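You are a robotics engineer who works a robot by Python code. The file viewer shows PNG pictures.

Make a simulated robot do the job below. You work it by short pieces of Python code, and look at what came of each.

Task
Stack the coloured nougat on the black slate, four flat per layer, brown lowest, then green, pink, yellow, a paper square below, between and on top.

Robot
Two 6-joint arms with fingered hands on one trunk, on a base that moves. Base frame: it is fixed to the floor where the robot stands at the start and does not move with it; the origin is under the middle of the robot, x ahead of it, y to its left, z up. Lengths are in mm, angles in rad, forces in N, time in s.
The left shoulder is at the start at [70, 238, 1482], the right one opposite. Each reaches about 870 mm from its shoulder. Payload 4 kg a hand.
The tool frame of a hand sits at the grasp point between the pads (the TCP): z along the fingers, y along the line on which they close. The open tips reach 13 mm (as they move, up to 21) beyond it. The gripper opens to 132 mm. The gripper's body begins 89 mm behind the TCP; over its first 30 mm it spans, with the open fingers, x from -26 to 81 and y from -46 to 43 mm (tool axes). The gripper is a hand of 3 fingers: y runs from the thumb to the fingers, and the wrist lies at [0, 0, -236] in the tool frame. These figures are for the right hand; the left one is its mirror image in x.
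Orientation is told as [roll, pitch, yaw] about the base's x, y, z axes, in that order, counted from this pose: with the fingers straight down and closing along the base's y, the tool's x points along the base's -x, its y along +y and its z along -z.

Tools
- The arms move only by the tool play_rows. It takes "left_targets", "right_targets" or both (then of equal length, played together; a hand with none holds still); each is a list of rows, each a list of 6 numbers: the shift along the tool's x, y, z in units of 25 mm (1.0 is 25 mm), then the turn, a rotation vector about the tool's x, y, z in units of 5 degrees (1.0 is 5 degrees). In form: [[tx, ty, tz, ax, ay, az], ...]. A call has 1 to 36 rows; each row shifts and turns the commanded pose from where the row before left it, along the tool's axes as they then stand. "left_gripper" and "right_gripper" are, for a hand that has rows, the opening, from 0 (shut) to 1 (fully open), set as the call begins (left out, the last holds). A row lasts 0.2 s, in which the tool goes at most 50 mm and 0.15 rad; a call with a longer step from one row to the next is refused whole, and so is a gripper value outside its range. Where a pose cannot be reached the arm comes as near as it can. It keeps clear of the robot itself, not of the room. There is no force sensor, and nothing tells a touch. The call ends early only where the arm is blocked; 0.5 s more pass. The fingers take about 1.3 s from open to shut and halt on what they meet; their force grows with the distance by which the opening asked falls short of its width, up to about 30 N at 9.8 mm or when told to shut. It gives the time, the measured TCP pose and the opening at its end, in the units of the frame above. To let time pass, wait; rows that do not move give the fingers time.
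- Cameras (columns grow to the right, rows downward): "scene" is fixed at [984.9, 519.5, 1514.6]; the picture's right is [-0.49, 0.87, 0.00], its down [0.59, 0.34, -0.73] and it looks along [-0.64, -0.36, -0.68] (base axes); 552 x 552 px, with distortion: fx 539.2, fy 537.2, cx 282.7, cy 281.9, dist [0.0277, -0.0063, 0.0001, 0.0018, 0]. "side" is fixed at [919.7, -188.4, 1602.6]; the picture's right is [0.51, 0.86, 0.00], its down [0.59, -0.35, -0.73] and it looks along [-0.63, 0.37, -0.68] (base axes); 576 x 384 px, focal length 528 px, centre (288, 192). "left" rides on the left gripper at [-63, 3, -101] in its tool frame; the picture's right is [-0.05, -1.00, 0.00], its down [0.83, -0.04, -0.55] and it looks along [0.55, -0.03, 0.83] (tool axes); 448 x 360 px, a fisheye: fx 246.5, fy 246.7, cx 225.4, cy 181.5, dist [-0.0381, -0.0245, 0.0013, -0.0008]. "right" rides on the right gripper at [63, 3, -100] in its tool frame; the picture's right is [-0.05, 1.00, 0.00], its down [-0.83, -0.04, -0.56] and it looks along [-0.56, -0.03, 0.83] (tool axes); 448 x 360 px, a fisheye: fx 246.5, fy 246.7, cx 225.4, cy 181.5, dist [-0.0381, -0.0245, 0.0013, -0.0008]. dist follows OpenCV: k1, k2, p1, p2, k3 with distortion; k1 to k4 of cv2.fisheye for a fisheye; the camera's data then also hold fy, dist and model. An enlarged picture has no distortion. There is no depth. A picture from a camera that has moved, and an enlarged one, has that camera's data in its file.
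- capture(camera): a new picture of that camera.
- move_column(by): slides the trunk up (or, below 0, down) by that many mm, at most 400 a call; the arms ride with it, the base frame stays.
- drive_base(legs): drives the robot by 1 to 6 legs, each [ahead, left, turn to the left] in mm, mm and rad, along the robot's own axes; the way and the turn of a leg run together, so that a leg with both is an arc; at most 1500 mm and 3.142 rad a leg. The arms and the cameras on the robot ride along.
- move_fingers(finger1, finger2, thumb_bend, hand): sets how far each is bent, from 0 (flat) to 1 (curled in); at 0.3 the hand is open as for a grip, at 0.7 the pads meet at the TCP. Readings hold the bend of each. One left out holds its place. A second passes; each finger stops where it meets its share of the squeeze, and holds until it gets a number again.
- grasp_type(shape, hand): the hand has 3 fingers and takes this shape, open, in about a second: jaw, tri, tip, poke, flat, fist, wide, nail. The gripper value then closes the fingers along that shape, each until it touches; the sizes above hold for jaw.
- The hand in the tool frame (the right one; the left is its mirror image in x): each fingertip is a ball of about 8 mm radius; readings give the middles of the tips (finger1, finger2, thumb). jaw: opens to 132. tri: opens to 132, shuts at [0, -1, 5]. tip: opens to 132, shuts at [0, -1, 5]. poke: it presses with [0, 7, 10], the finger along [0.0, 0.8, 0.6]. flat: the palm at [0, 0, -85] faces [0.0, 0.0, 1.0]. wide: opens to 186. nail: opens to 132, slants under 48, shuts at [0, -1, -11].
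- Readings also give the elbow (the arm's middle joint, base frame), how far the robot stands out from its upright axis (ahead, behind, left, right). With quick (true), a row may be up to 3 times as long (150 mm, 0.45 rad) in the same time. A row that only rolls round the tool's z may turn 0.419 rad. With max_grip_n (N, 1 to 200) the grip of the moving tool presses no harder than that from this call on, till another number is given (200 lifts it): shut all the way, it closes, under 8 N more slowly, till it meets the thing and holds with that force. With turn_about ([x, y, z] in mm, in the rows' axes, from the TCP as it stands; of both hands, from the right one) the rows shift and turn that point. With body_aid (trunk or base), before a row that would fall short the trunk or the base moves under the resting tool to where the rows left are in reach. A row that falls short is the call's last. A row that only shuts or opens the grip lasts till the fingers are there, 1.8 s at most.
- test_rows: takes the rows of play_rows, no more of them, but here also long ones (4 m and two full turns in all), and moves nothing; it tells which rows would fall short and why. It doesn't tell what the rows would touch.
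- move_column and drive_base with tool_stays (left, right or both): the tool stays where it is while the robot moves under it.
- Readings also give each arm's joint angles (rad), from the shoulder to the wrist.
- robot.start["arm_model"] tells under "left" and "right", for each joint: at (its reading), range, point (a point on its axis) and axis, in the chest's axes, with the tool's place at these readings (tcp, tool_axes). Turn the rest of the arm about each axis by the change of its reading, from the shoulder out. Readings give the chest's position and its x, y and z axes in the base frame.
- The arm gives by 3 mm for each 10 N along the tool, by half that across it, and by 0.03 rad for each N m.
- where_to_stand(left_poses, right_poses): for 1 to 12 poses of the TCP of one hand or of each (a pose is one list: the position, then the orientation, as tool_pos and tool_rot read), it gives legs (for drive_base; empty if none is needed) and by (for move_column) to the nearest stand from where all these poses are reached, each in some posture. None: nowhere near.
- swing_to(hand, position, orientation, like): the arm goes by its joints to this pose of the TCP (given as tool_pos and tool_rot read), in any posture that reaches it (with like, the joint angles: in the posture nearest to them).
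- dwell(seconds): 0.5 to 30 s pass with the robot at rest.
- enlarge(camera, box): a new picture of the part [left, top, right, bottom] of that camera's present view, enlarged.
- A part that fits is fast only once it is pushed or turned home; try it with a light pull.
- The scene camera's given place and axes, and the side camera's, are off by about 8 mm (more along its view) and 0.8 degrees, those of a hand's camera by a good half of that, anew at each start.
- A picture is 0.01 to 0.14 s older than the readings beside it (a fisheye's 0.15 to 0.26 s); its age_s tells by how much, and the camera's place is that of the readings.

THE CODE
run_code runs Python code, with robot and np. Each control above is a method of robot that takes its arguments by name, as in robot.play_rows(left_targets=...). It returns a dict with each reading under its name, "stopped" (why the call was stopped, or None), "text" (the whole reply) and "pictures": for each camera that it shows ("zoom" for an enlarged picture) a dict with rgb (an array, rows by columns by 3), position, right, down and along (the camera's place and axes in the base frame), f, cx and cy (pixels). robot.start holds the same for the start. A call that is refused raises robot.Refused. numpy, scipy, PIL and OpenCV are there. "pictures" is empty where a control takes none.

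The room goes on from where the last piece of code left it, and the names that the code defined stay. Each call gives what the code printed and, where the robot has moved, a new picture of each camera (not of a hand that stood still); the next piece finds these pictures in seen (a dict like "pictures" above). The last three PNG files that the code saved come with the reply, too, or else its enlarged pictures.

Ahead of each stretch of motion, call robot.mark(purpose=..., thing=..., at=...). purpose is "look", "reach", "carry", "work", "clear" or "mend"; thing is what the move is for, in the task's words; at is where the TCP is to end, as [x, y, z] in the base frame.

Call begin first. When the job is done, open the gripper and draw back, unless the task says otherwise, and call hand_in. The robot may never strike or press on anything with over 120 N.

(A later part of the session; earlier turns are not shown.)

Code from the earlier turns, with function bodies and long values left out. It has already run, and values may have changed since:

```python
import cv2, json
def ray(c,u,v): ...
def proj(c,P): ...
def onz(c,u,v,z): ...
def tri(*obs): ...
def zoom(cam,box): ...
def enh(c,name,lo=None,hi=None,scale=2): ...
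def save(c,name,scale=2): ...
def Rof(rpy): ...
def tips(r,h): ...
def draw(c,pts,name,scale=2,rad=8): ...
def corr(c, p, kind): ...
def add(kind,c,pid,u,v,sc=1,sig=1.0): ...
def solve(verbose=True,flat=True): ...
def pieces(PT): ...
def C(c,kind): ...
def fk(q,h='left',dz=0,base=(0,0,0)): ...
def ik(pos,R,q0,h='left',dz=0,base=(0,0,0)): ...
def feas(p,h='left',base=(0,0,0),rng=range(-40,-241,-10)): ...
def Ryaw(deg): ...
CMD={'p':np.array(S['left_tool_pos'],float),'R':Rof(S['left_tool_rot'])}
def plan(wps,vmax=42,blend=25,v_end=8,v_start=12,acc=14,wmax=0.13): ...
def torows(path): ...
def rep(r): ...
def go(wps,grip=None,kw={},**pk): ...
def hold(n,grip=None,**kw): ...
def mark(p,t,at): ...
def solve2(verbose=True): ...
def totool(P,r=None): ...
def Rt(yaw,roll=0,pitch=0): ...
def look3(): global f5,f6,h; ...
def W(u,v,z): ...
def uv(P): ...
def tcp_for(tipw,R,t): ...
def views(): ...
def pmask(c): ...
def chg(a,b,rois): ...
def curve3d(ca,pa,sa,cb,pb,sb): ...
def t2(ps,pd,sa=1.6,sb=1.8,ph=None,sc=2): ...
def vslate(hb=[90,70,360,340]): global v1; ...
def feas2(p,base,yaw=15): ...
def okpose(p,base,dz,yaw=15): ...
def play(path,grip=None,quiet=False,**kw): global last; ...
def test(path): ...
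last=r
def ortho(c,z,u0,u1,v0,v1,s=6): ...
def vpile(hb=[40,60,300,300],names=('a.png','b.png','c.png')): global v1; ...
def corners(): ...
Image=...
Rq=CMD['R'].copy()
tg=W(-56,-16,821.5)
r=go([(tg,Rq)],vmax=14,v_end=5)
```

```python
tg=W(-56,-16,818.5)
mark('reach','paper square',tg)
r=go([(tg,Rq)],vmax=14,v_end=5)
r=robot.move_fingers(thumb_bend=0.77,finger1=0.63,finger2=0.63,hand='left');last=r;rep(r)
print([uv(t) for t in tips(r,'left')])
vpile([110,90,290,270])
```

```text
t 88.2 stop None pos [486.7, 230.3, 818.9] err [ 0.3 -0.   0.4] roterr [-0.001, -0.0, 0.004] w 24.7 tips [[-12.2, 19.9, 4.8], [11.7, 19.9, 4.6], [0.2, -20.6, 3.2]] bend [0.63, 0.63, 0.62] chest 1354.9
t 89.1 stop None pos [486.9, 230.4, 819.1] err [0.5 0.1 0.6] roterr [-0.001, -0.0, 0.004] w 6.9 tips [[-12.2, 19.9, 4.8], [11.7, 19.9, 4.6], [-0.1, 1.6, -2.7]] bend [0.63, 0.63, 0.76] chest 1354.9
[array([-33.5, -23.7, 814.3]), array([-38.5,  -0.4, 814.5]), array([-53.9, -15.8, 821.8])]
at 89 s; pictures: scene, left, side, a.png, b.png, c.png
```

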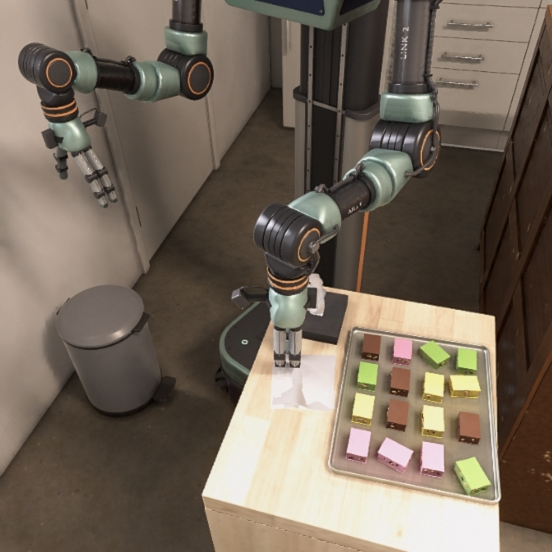

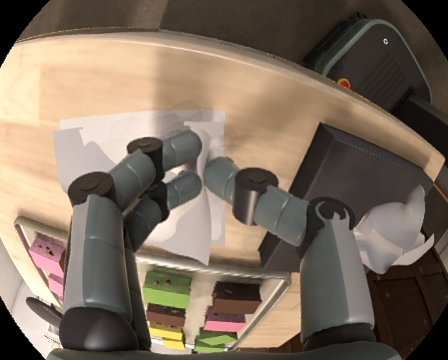

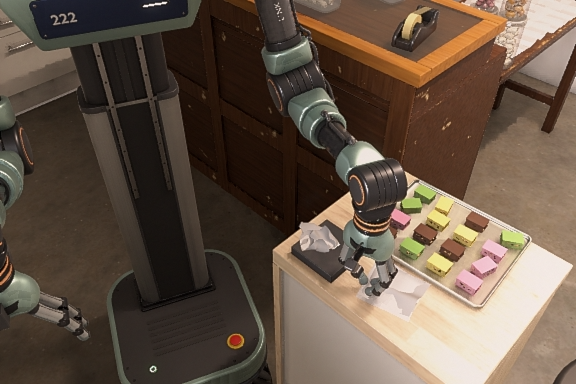

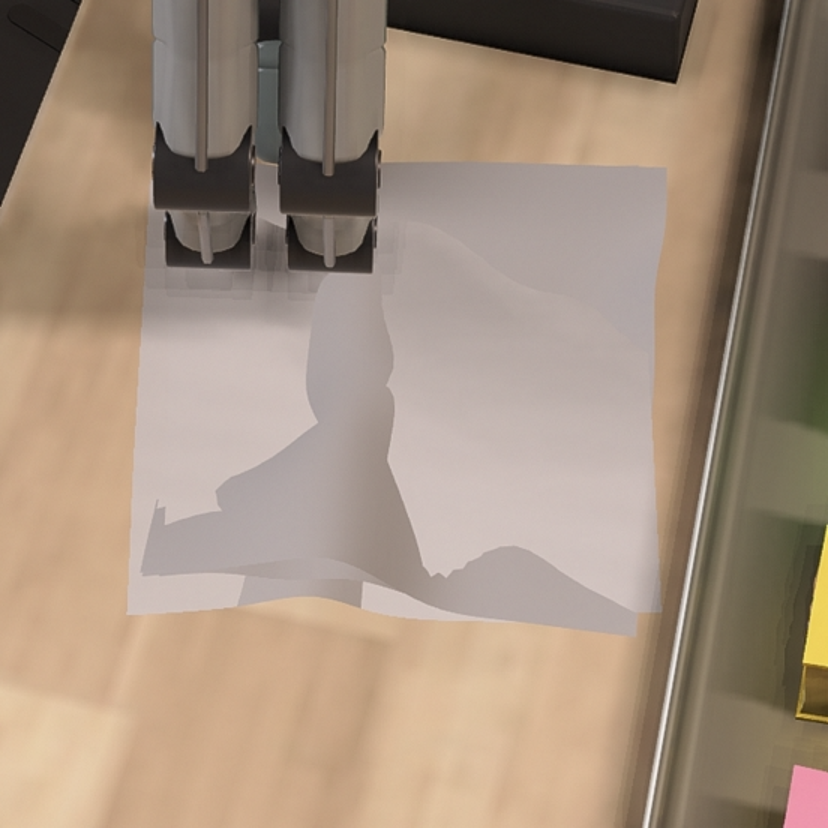

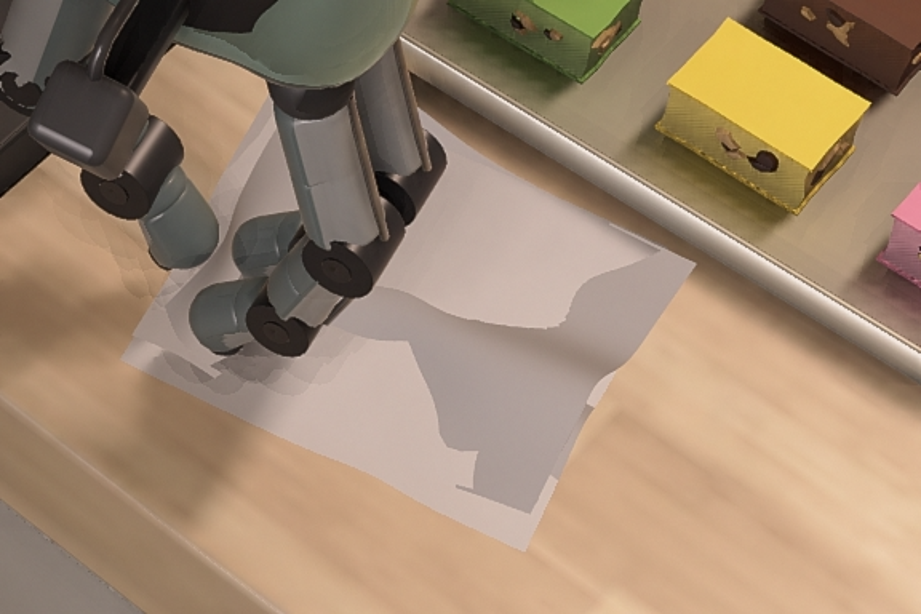

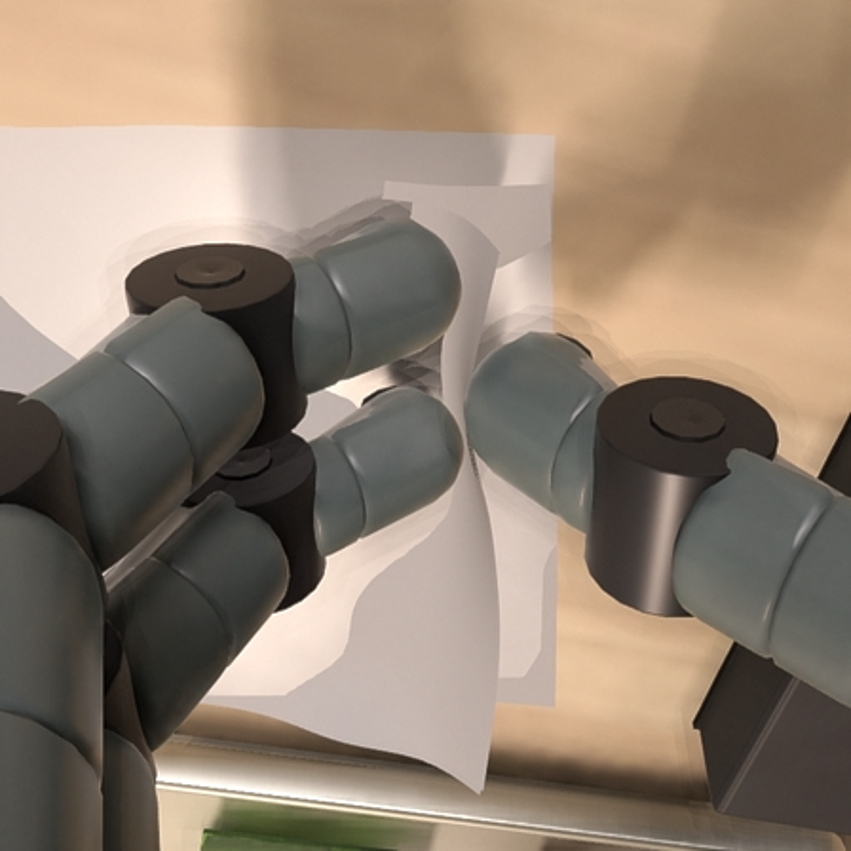

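```python
r=robot.move_fingers(finger1=0.69,finger2=0.69,hand='left');last=r;rep(r)
print([uv(t) for t in tips(r,'left')])
vpile([150,110,270,230])
```

```text
t 90.0 stop None pos [486.9, 230.4, 819.1] err [0.5 0.1 0.6] roterr [-0.001, -0.0, 0.004] w 2.8 tips [[-11.9, 11.8, 5.4], [11.9, 12.1, 6.3], [-0.1, 0.3, -2.0]] bend [0.67, 0.67, 0.75] chest 1354.9
[array([-41.4, -25.2, 813.7]), array([-46.2,  -1.8, 812.8]), array([-55.2, -16.1, 821.1])]
at 90 s; pictures: scene, left, side, a.png, b.png, c.png
```

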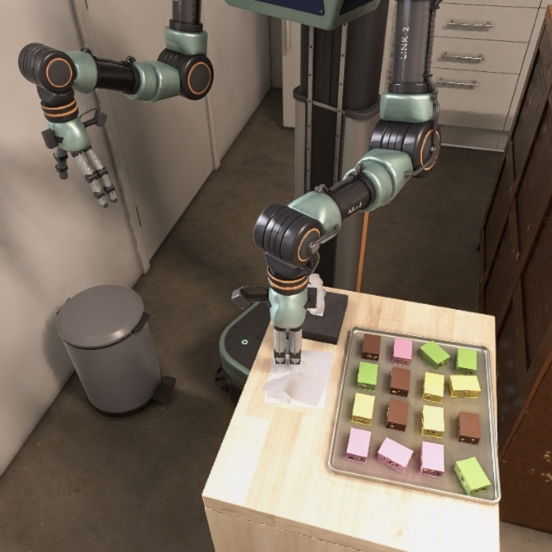

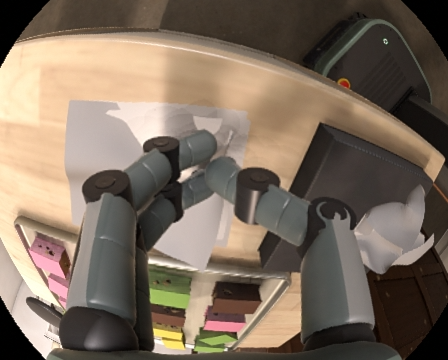

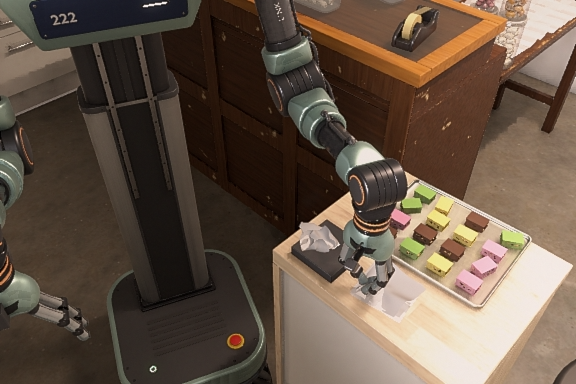

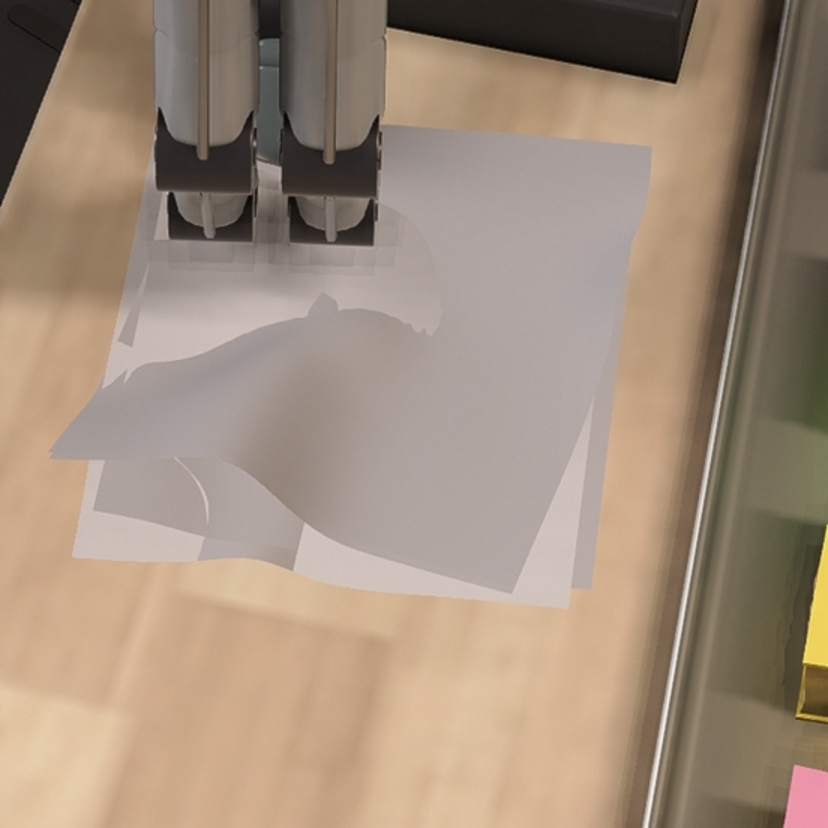

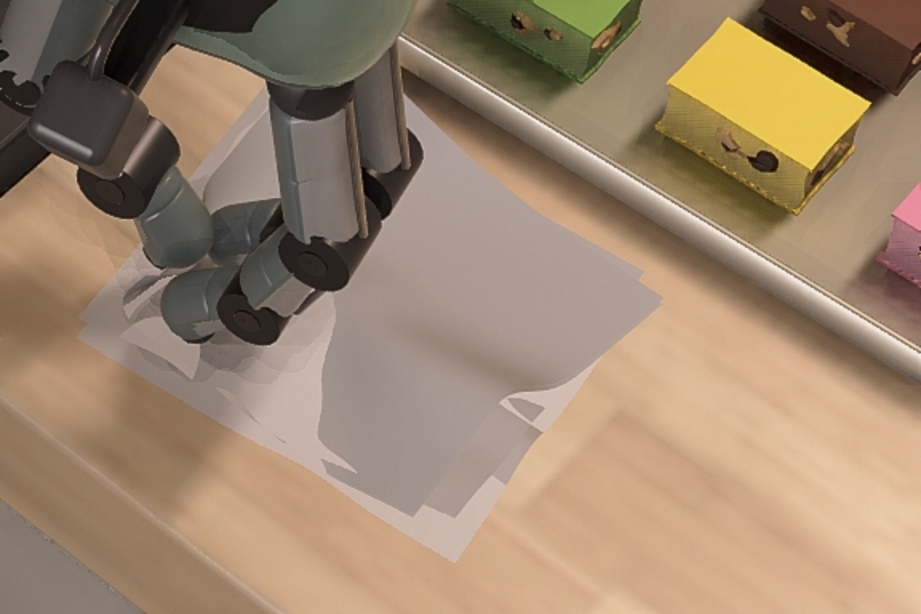

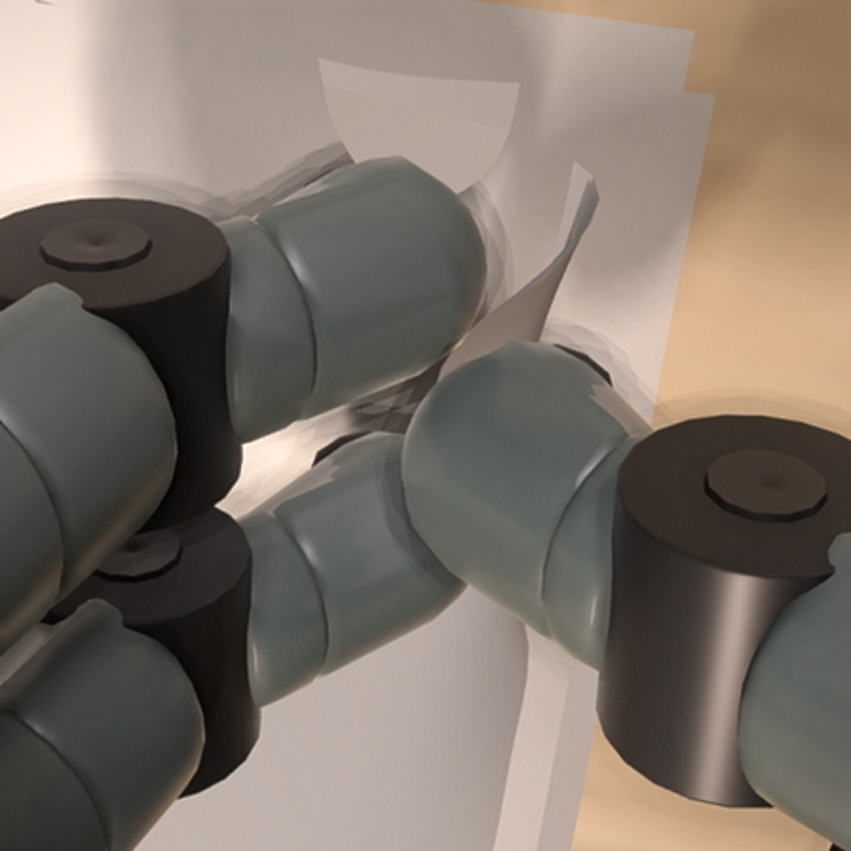

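```python
tg=W(-50,-16,852)
mark('carry','paper square',tg)
r=go([(tg,Rq)],vmax=12,v_end=5,v_start=6)
vpile([100,80,300,280])
```

```text
t 91.2 stop None pos [491.9, 230.9, 854.3] err [-0.3 -0.9  2.3] roterr [0.0, -0.002, 0.004] w 2.8 tips [[-11.9, 11.8, 5.4], [11.9, 12.1, 6.3], [-0.1, 0.3, -2.0]] bend [0.67, 0.67, 0.75] chest 1354.9
at 92 s; pictures: scene, left, side, a.png, b.png, c.png
```

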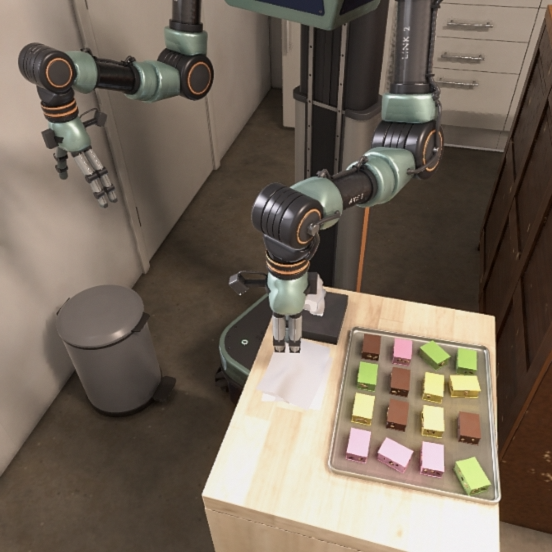

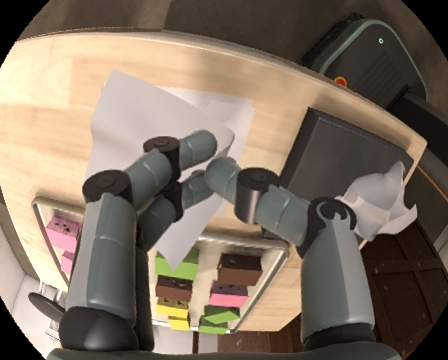

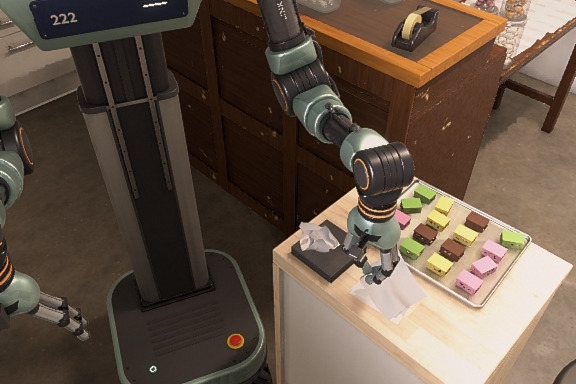

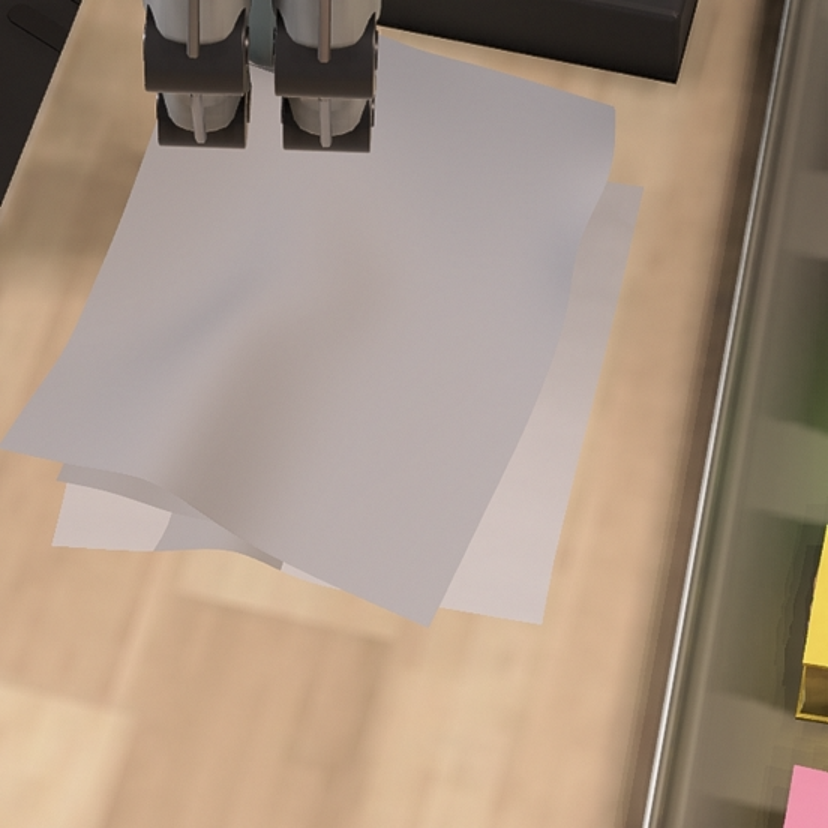

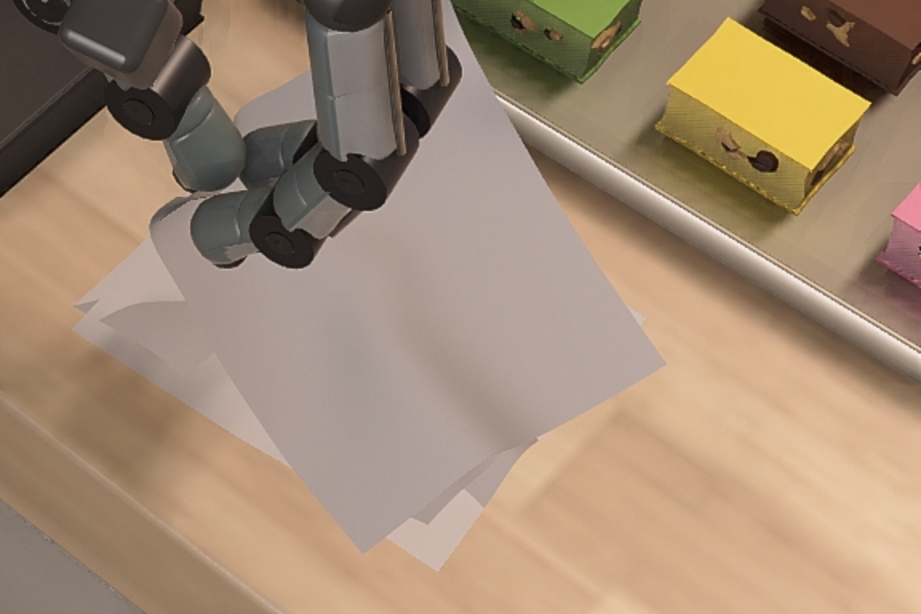

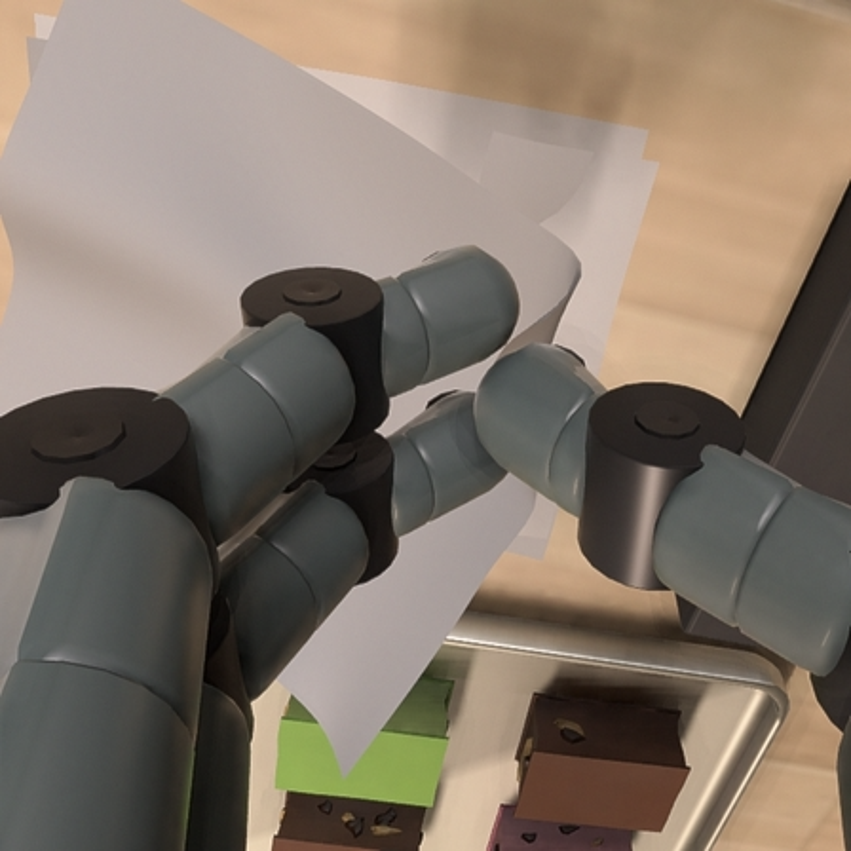

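```python
a=zoom('side',[350,275,386,305]); enh(a,'a.png',120,215,1.6)
b=zoom('left',[195,90,270,165]); enh(b,'b.png',130,225,2)
c=zoom('scene',[254,380,314,415]); enh(c,'c.png',130,220,1.8)
print(a['rgb'].shape,b['rgb'].shape,c['rgb'].shape)
```

```text
(384, 576, 3) (448, 448, 3) (552, 552, 3)
at 93 s; pictures: a.png, b.png, c.png
```

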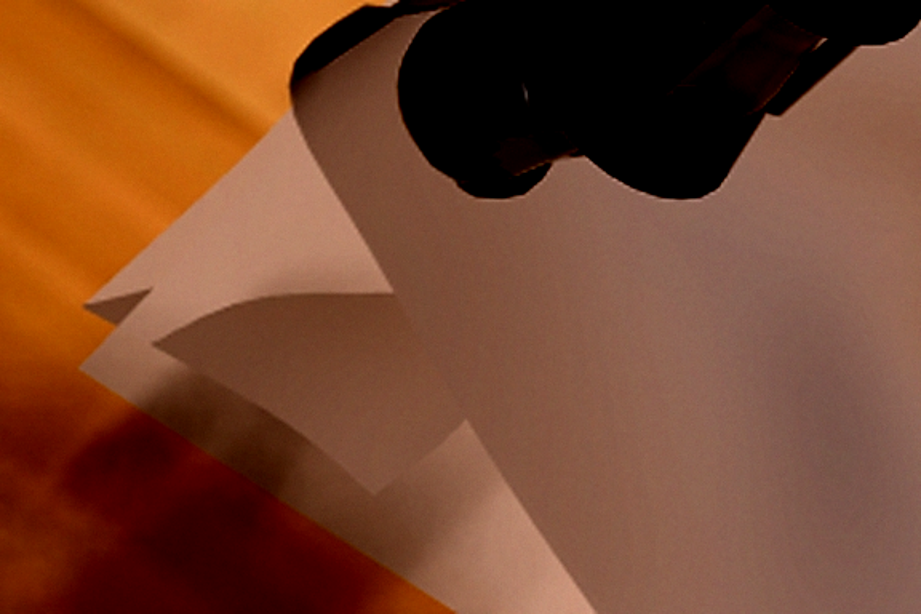

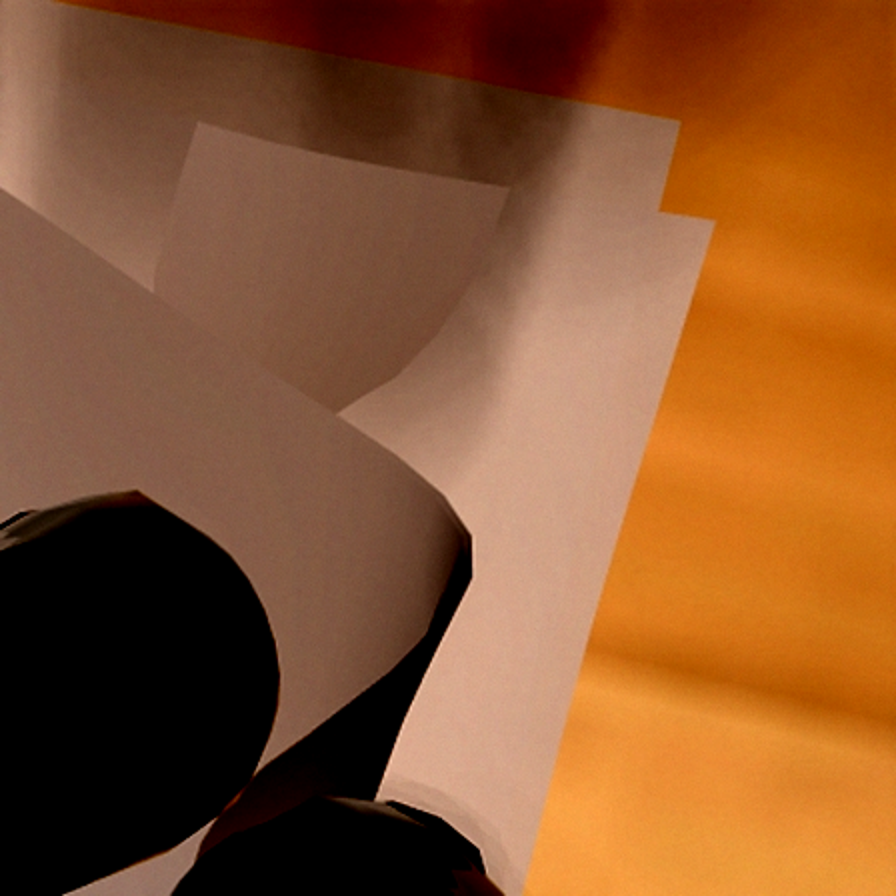

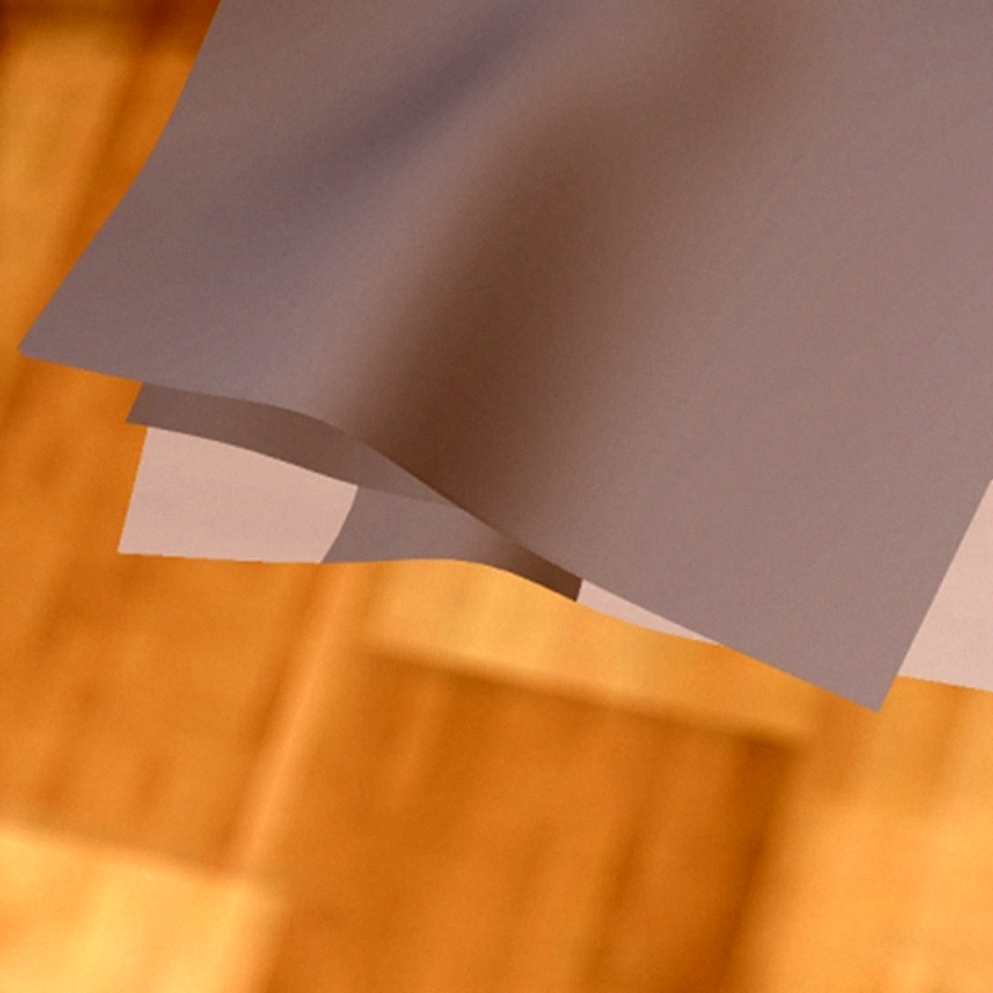

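```python
def tile(cam,pts,name,h=8,lo=110,hi=220):
    ims=[]
    for (x,y) in pts:
        z=zoom(cam,[int(x-h),int(y-h),int(x+h),int(y+h)])
        g=np.clip((z['rgb'].astype(float)-lo)/(hi-lo),0,1)*255
        H,Wd=g.shape[:2];m=min(H,Wd);g=g[(H-m)//2:(H+m)//2,(Wd-m)//2:(Wd+m)//2]
        ims.append(cv2.resize(g.astype(np.uint8),(400,400),interpolation=cv2.INTER_CUBIC))
    Image.fromarray(np.hstack(ims)).save(name)
s=lambda x,y:(255+x/8.28,335+y/8.28)
tile('scene',[s(3,443),s(430,625),s(613,107)],'a.png')
d=lambda x,y:(345+55+(x-460.8)/7.68,250+y/7.68)
tile('side',[d(363,552),d(665,365),d(160,215)],'b.png')
c=zoom('left',[215,115,255,165]); enh(c,'c.png',60,210,2)
```

```text
at 93 s; pictures: a.png, b.png, c.png
```

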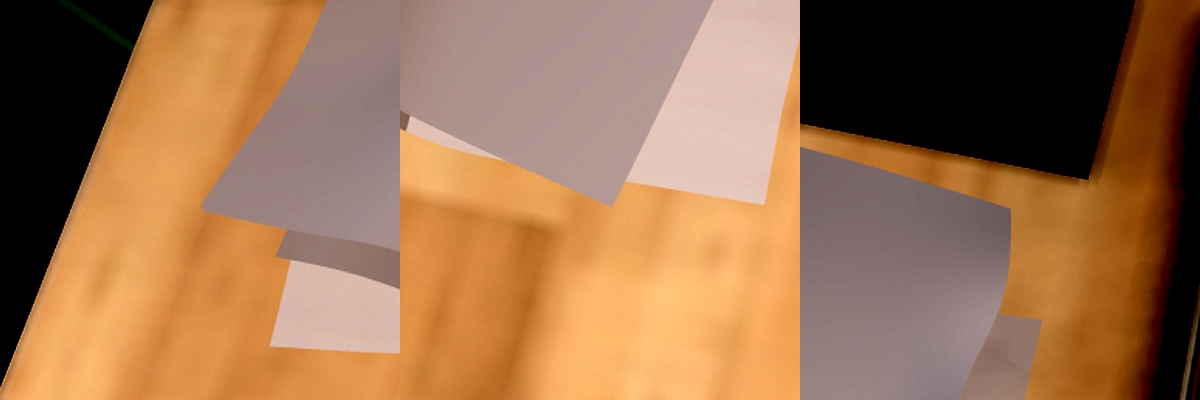

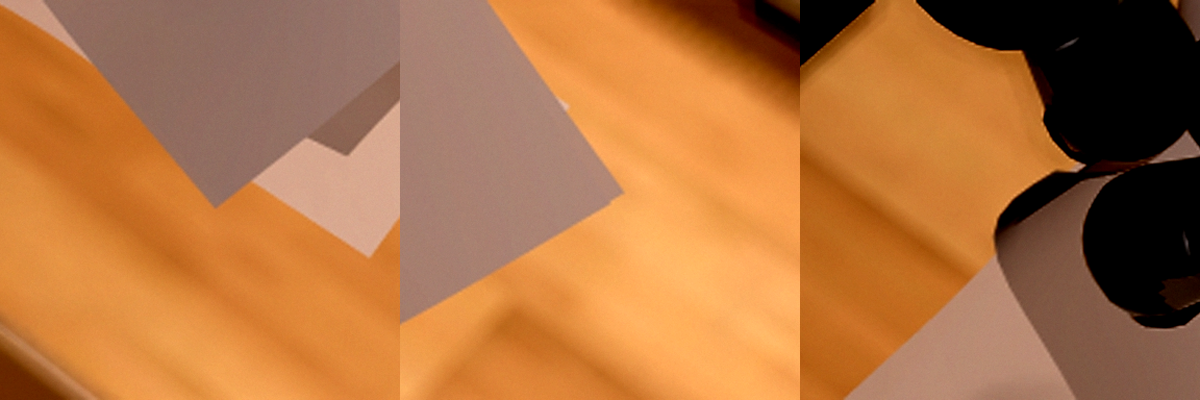

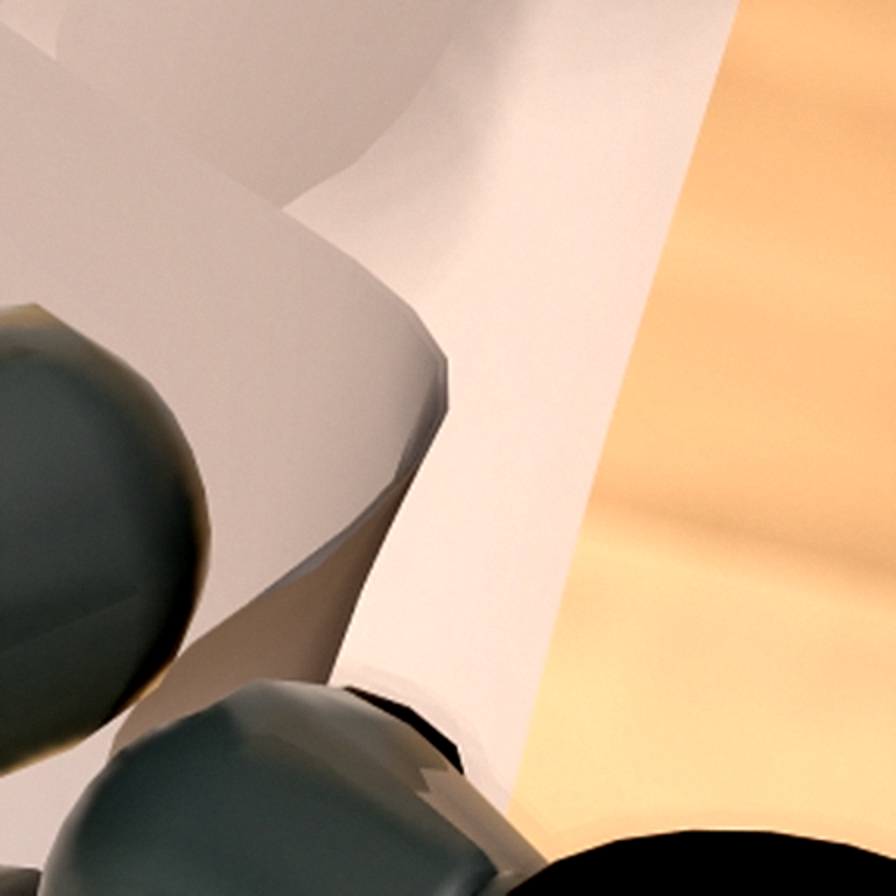

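```python
t2((3,443),(363,552),1.5,1.6);t2((430,625),(665,365),1.5,1.6)
mark('work','paper square',CMD['p'])
hold(1,max_grip_n=10,quiet=True)
r=robot.move_fingers(finger1=0.78,finger2=0.78,hand='left');last=r;rep(r)
r=robot.move_fingers(thumb_bend=0.73,hand='left');last=r;rep(r)
vpile([150,110,270,230])
```

```text
[ 24.6 -49.2 810.7] [np.float64(0.5), np.float64(0.5)]
[ 45.5  38.1 814.9] [np.float64(0.4), np.float64(0.4)]
t 94.1 stop None pos [491.4, 231.3, 854.3] err [-0.8 -0.5  2.3] roterr [-0.001, -0.0, 0.004] w 1.6 tips [[-12.3, 8.6, 5.1], [12.3, 9.6, 4.7], [0.4, -1.5, -0.2]] bend [0.69, 0.69, 0.73] chest 1354.9
t 95.5 stop None pos [491.4, 231.3, 854.3] err [-0.8 -0.5  2.3] roterr [-0.001, -0.0, 0.004] w 0.0 tips [[-12.3, 3.0, 2.2], [12.1, 1.7, 0.9], [0.2, -5.1, 1.7]] bend [0.73, 0.74, 0.72] chest 1354.9
at 96 s; pictures: scene, left, side, a.png, b.png, c.png
```

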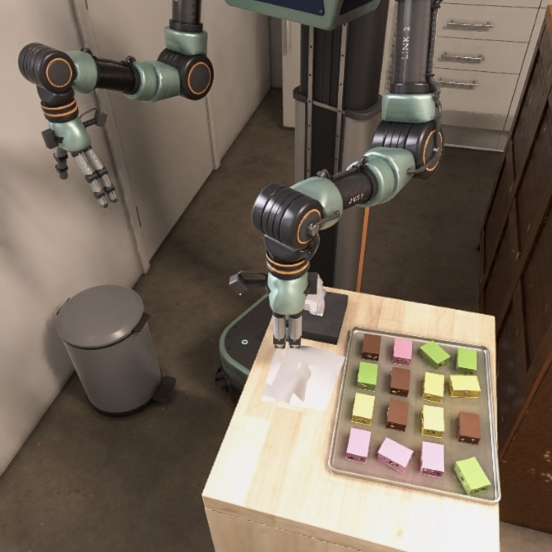

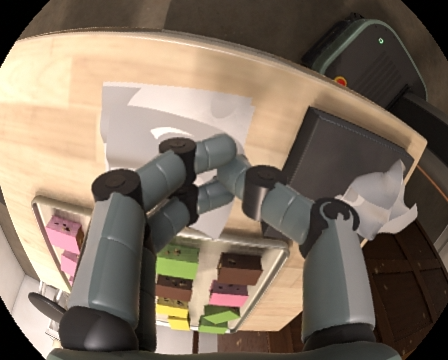

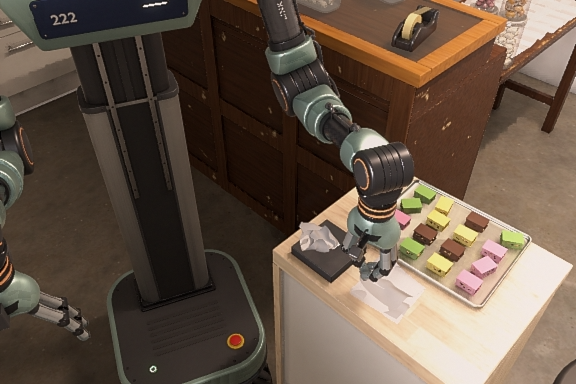

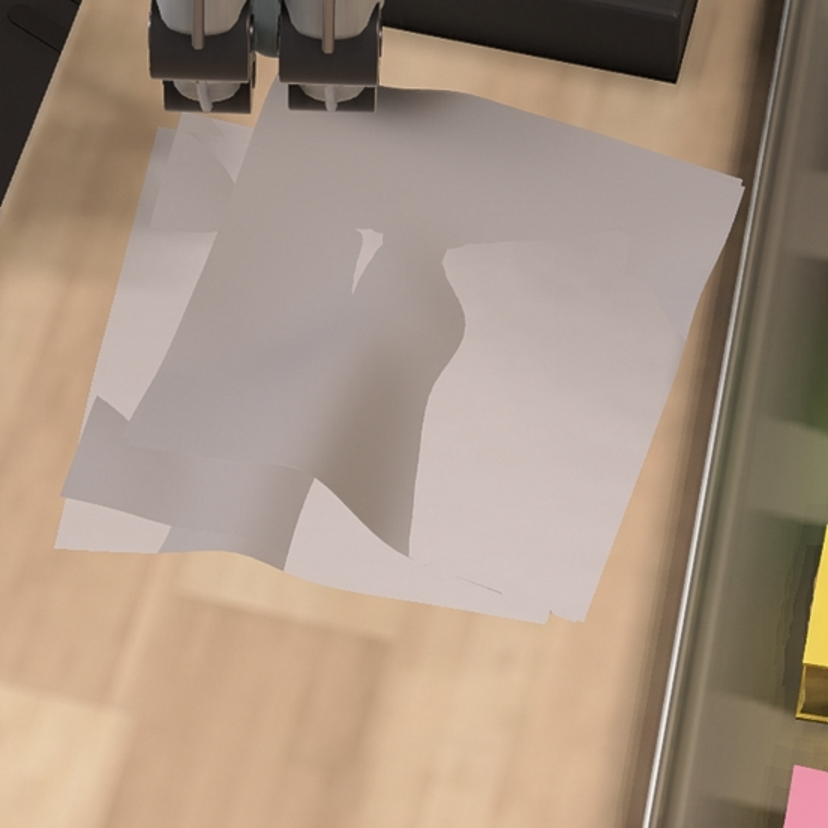

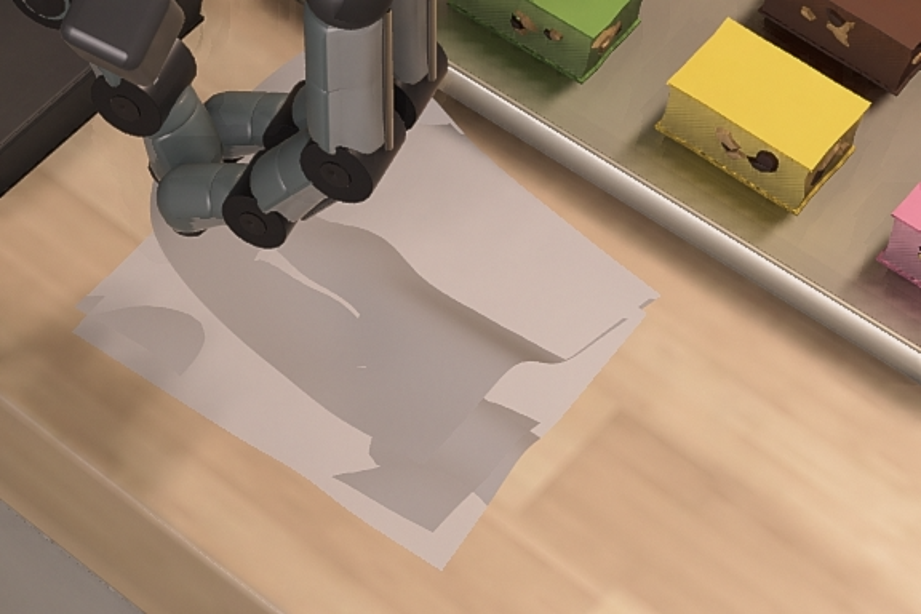

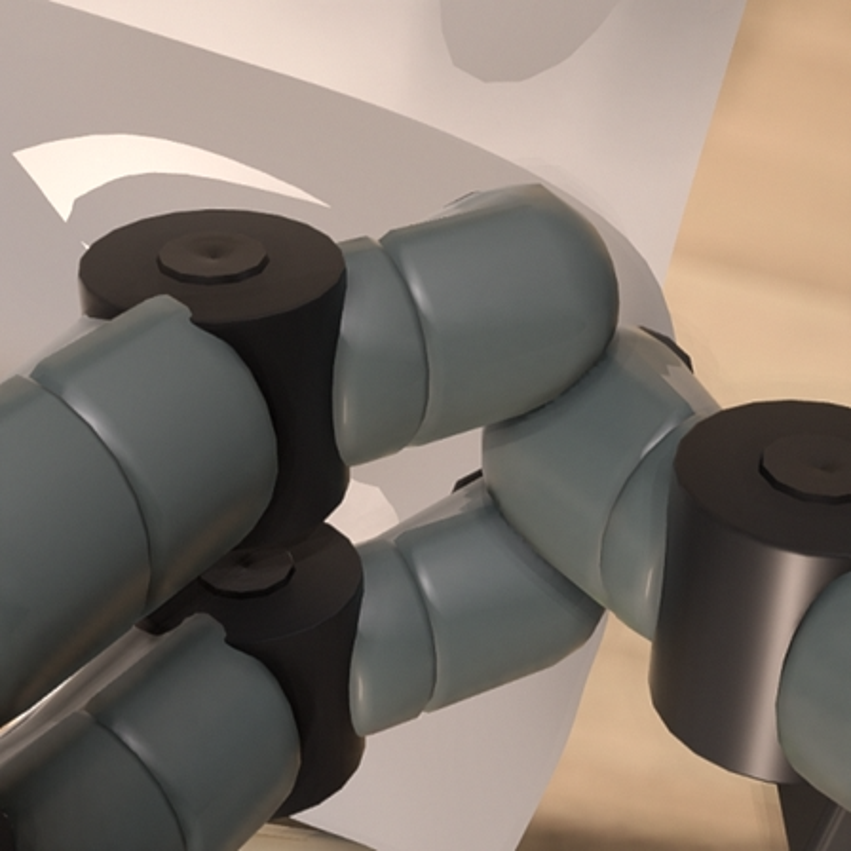

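```python
tile('scene',[s(743,183),s(583,620),s(130,430)],'a.png',lo=130,hi=220)
a=zoom('side',[355,255,395,295]); enh(a,'b.png',60,215,1.7)
c=zoom('left',[160,60,300,290]); save(c,'c.png',2)
```

```text
at 96 s; pictures: a.png, b.png, c.png
```

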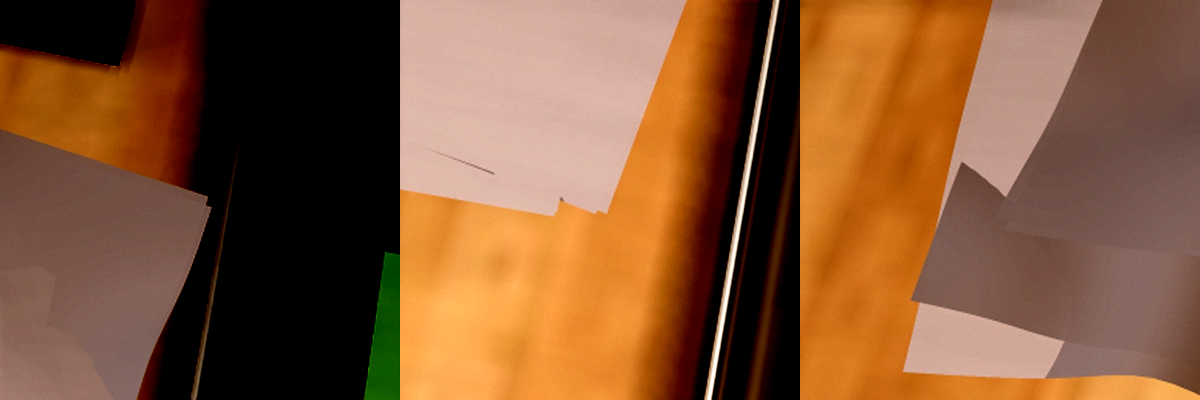

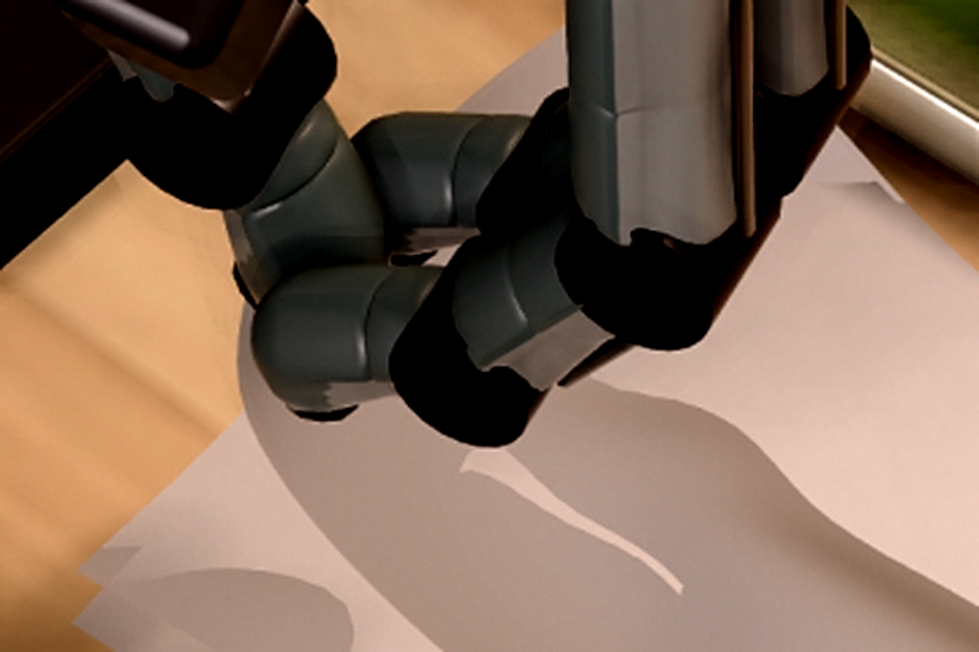

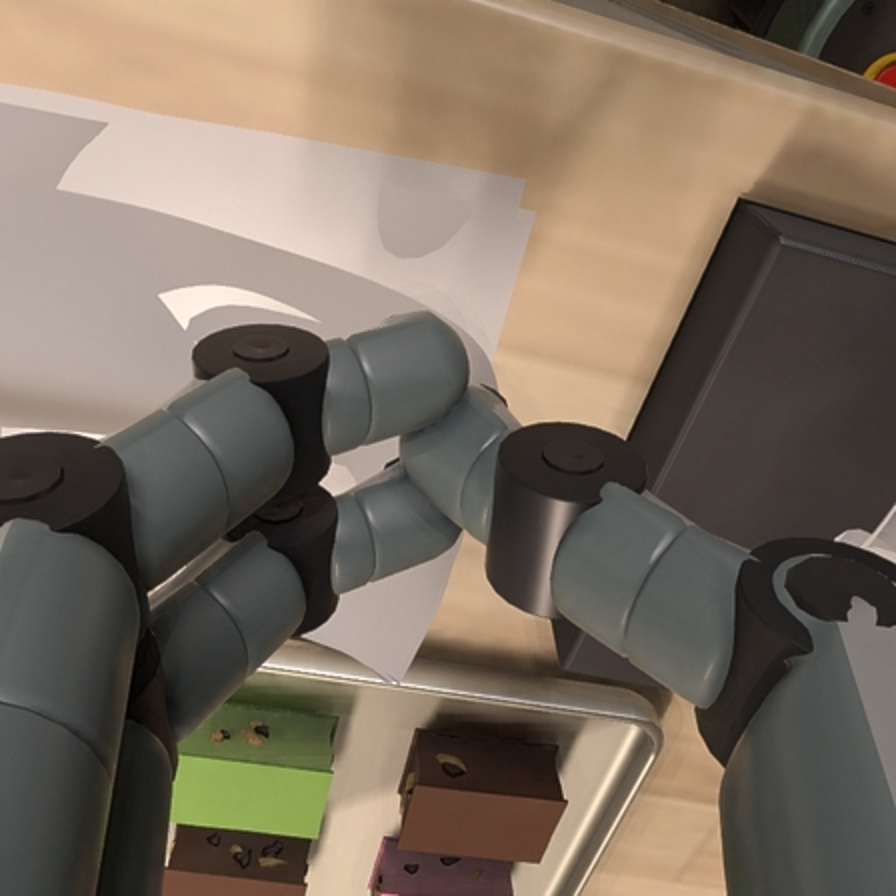

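```python
r=robot.dwell(seconds=0.5);last=r;rep(r)
mark('mend','paper square',CMD['p'])
r=hold(3,grip=36,max_grip_n=200)
vpile([130,80,300,280])
```

```text
t 96.1 stop None pos [491.4, 231.3, 854.3] err [-0.8 -0.5  2.3] roterr [-0.001, -0.0, 0.004] w 0.0 tips [[-12.3, 3.0, 2.2], [12.3, 1.3, 0.2], [0.2, -5.1, 1.7]] bend [0.73, 0.74, 0.72] chest 1354.9
t 97.2 stop None pos [491.4, 231.3, 854.3] err [-0.8 -0.5  2.3] roterr [-0.001, -0.0, 0.004] w 35.6 tips [[-12.1, 26.4, 4.5], [12.1, 25.8, 4.8], [0.1, -27.1, 3.8]] bend [0.59, 0.59, 0.59] chest 1354.9
at 97 s; pictures: scene, left, side, a.png, b.png, c.png
```

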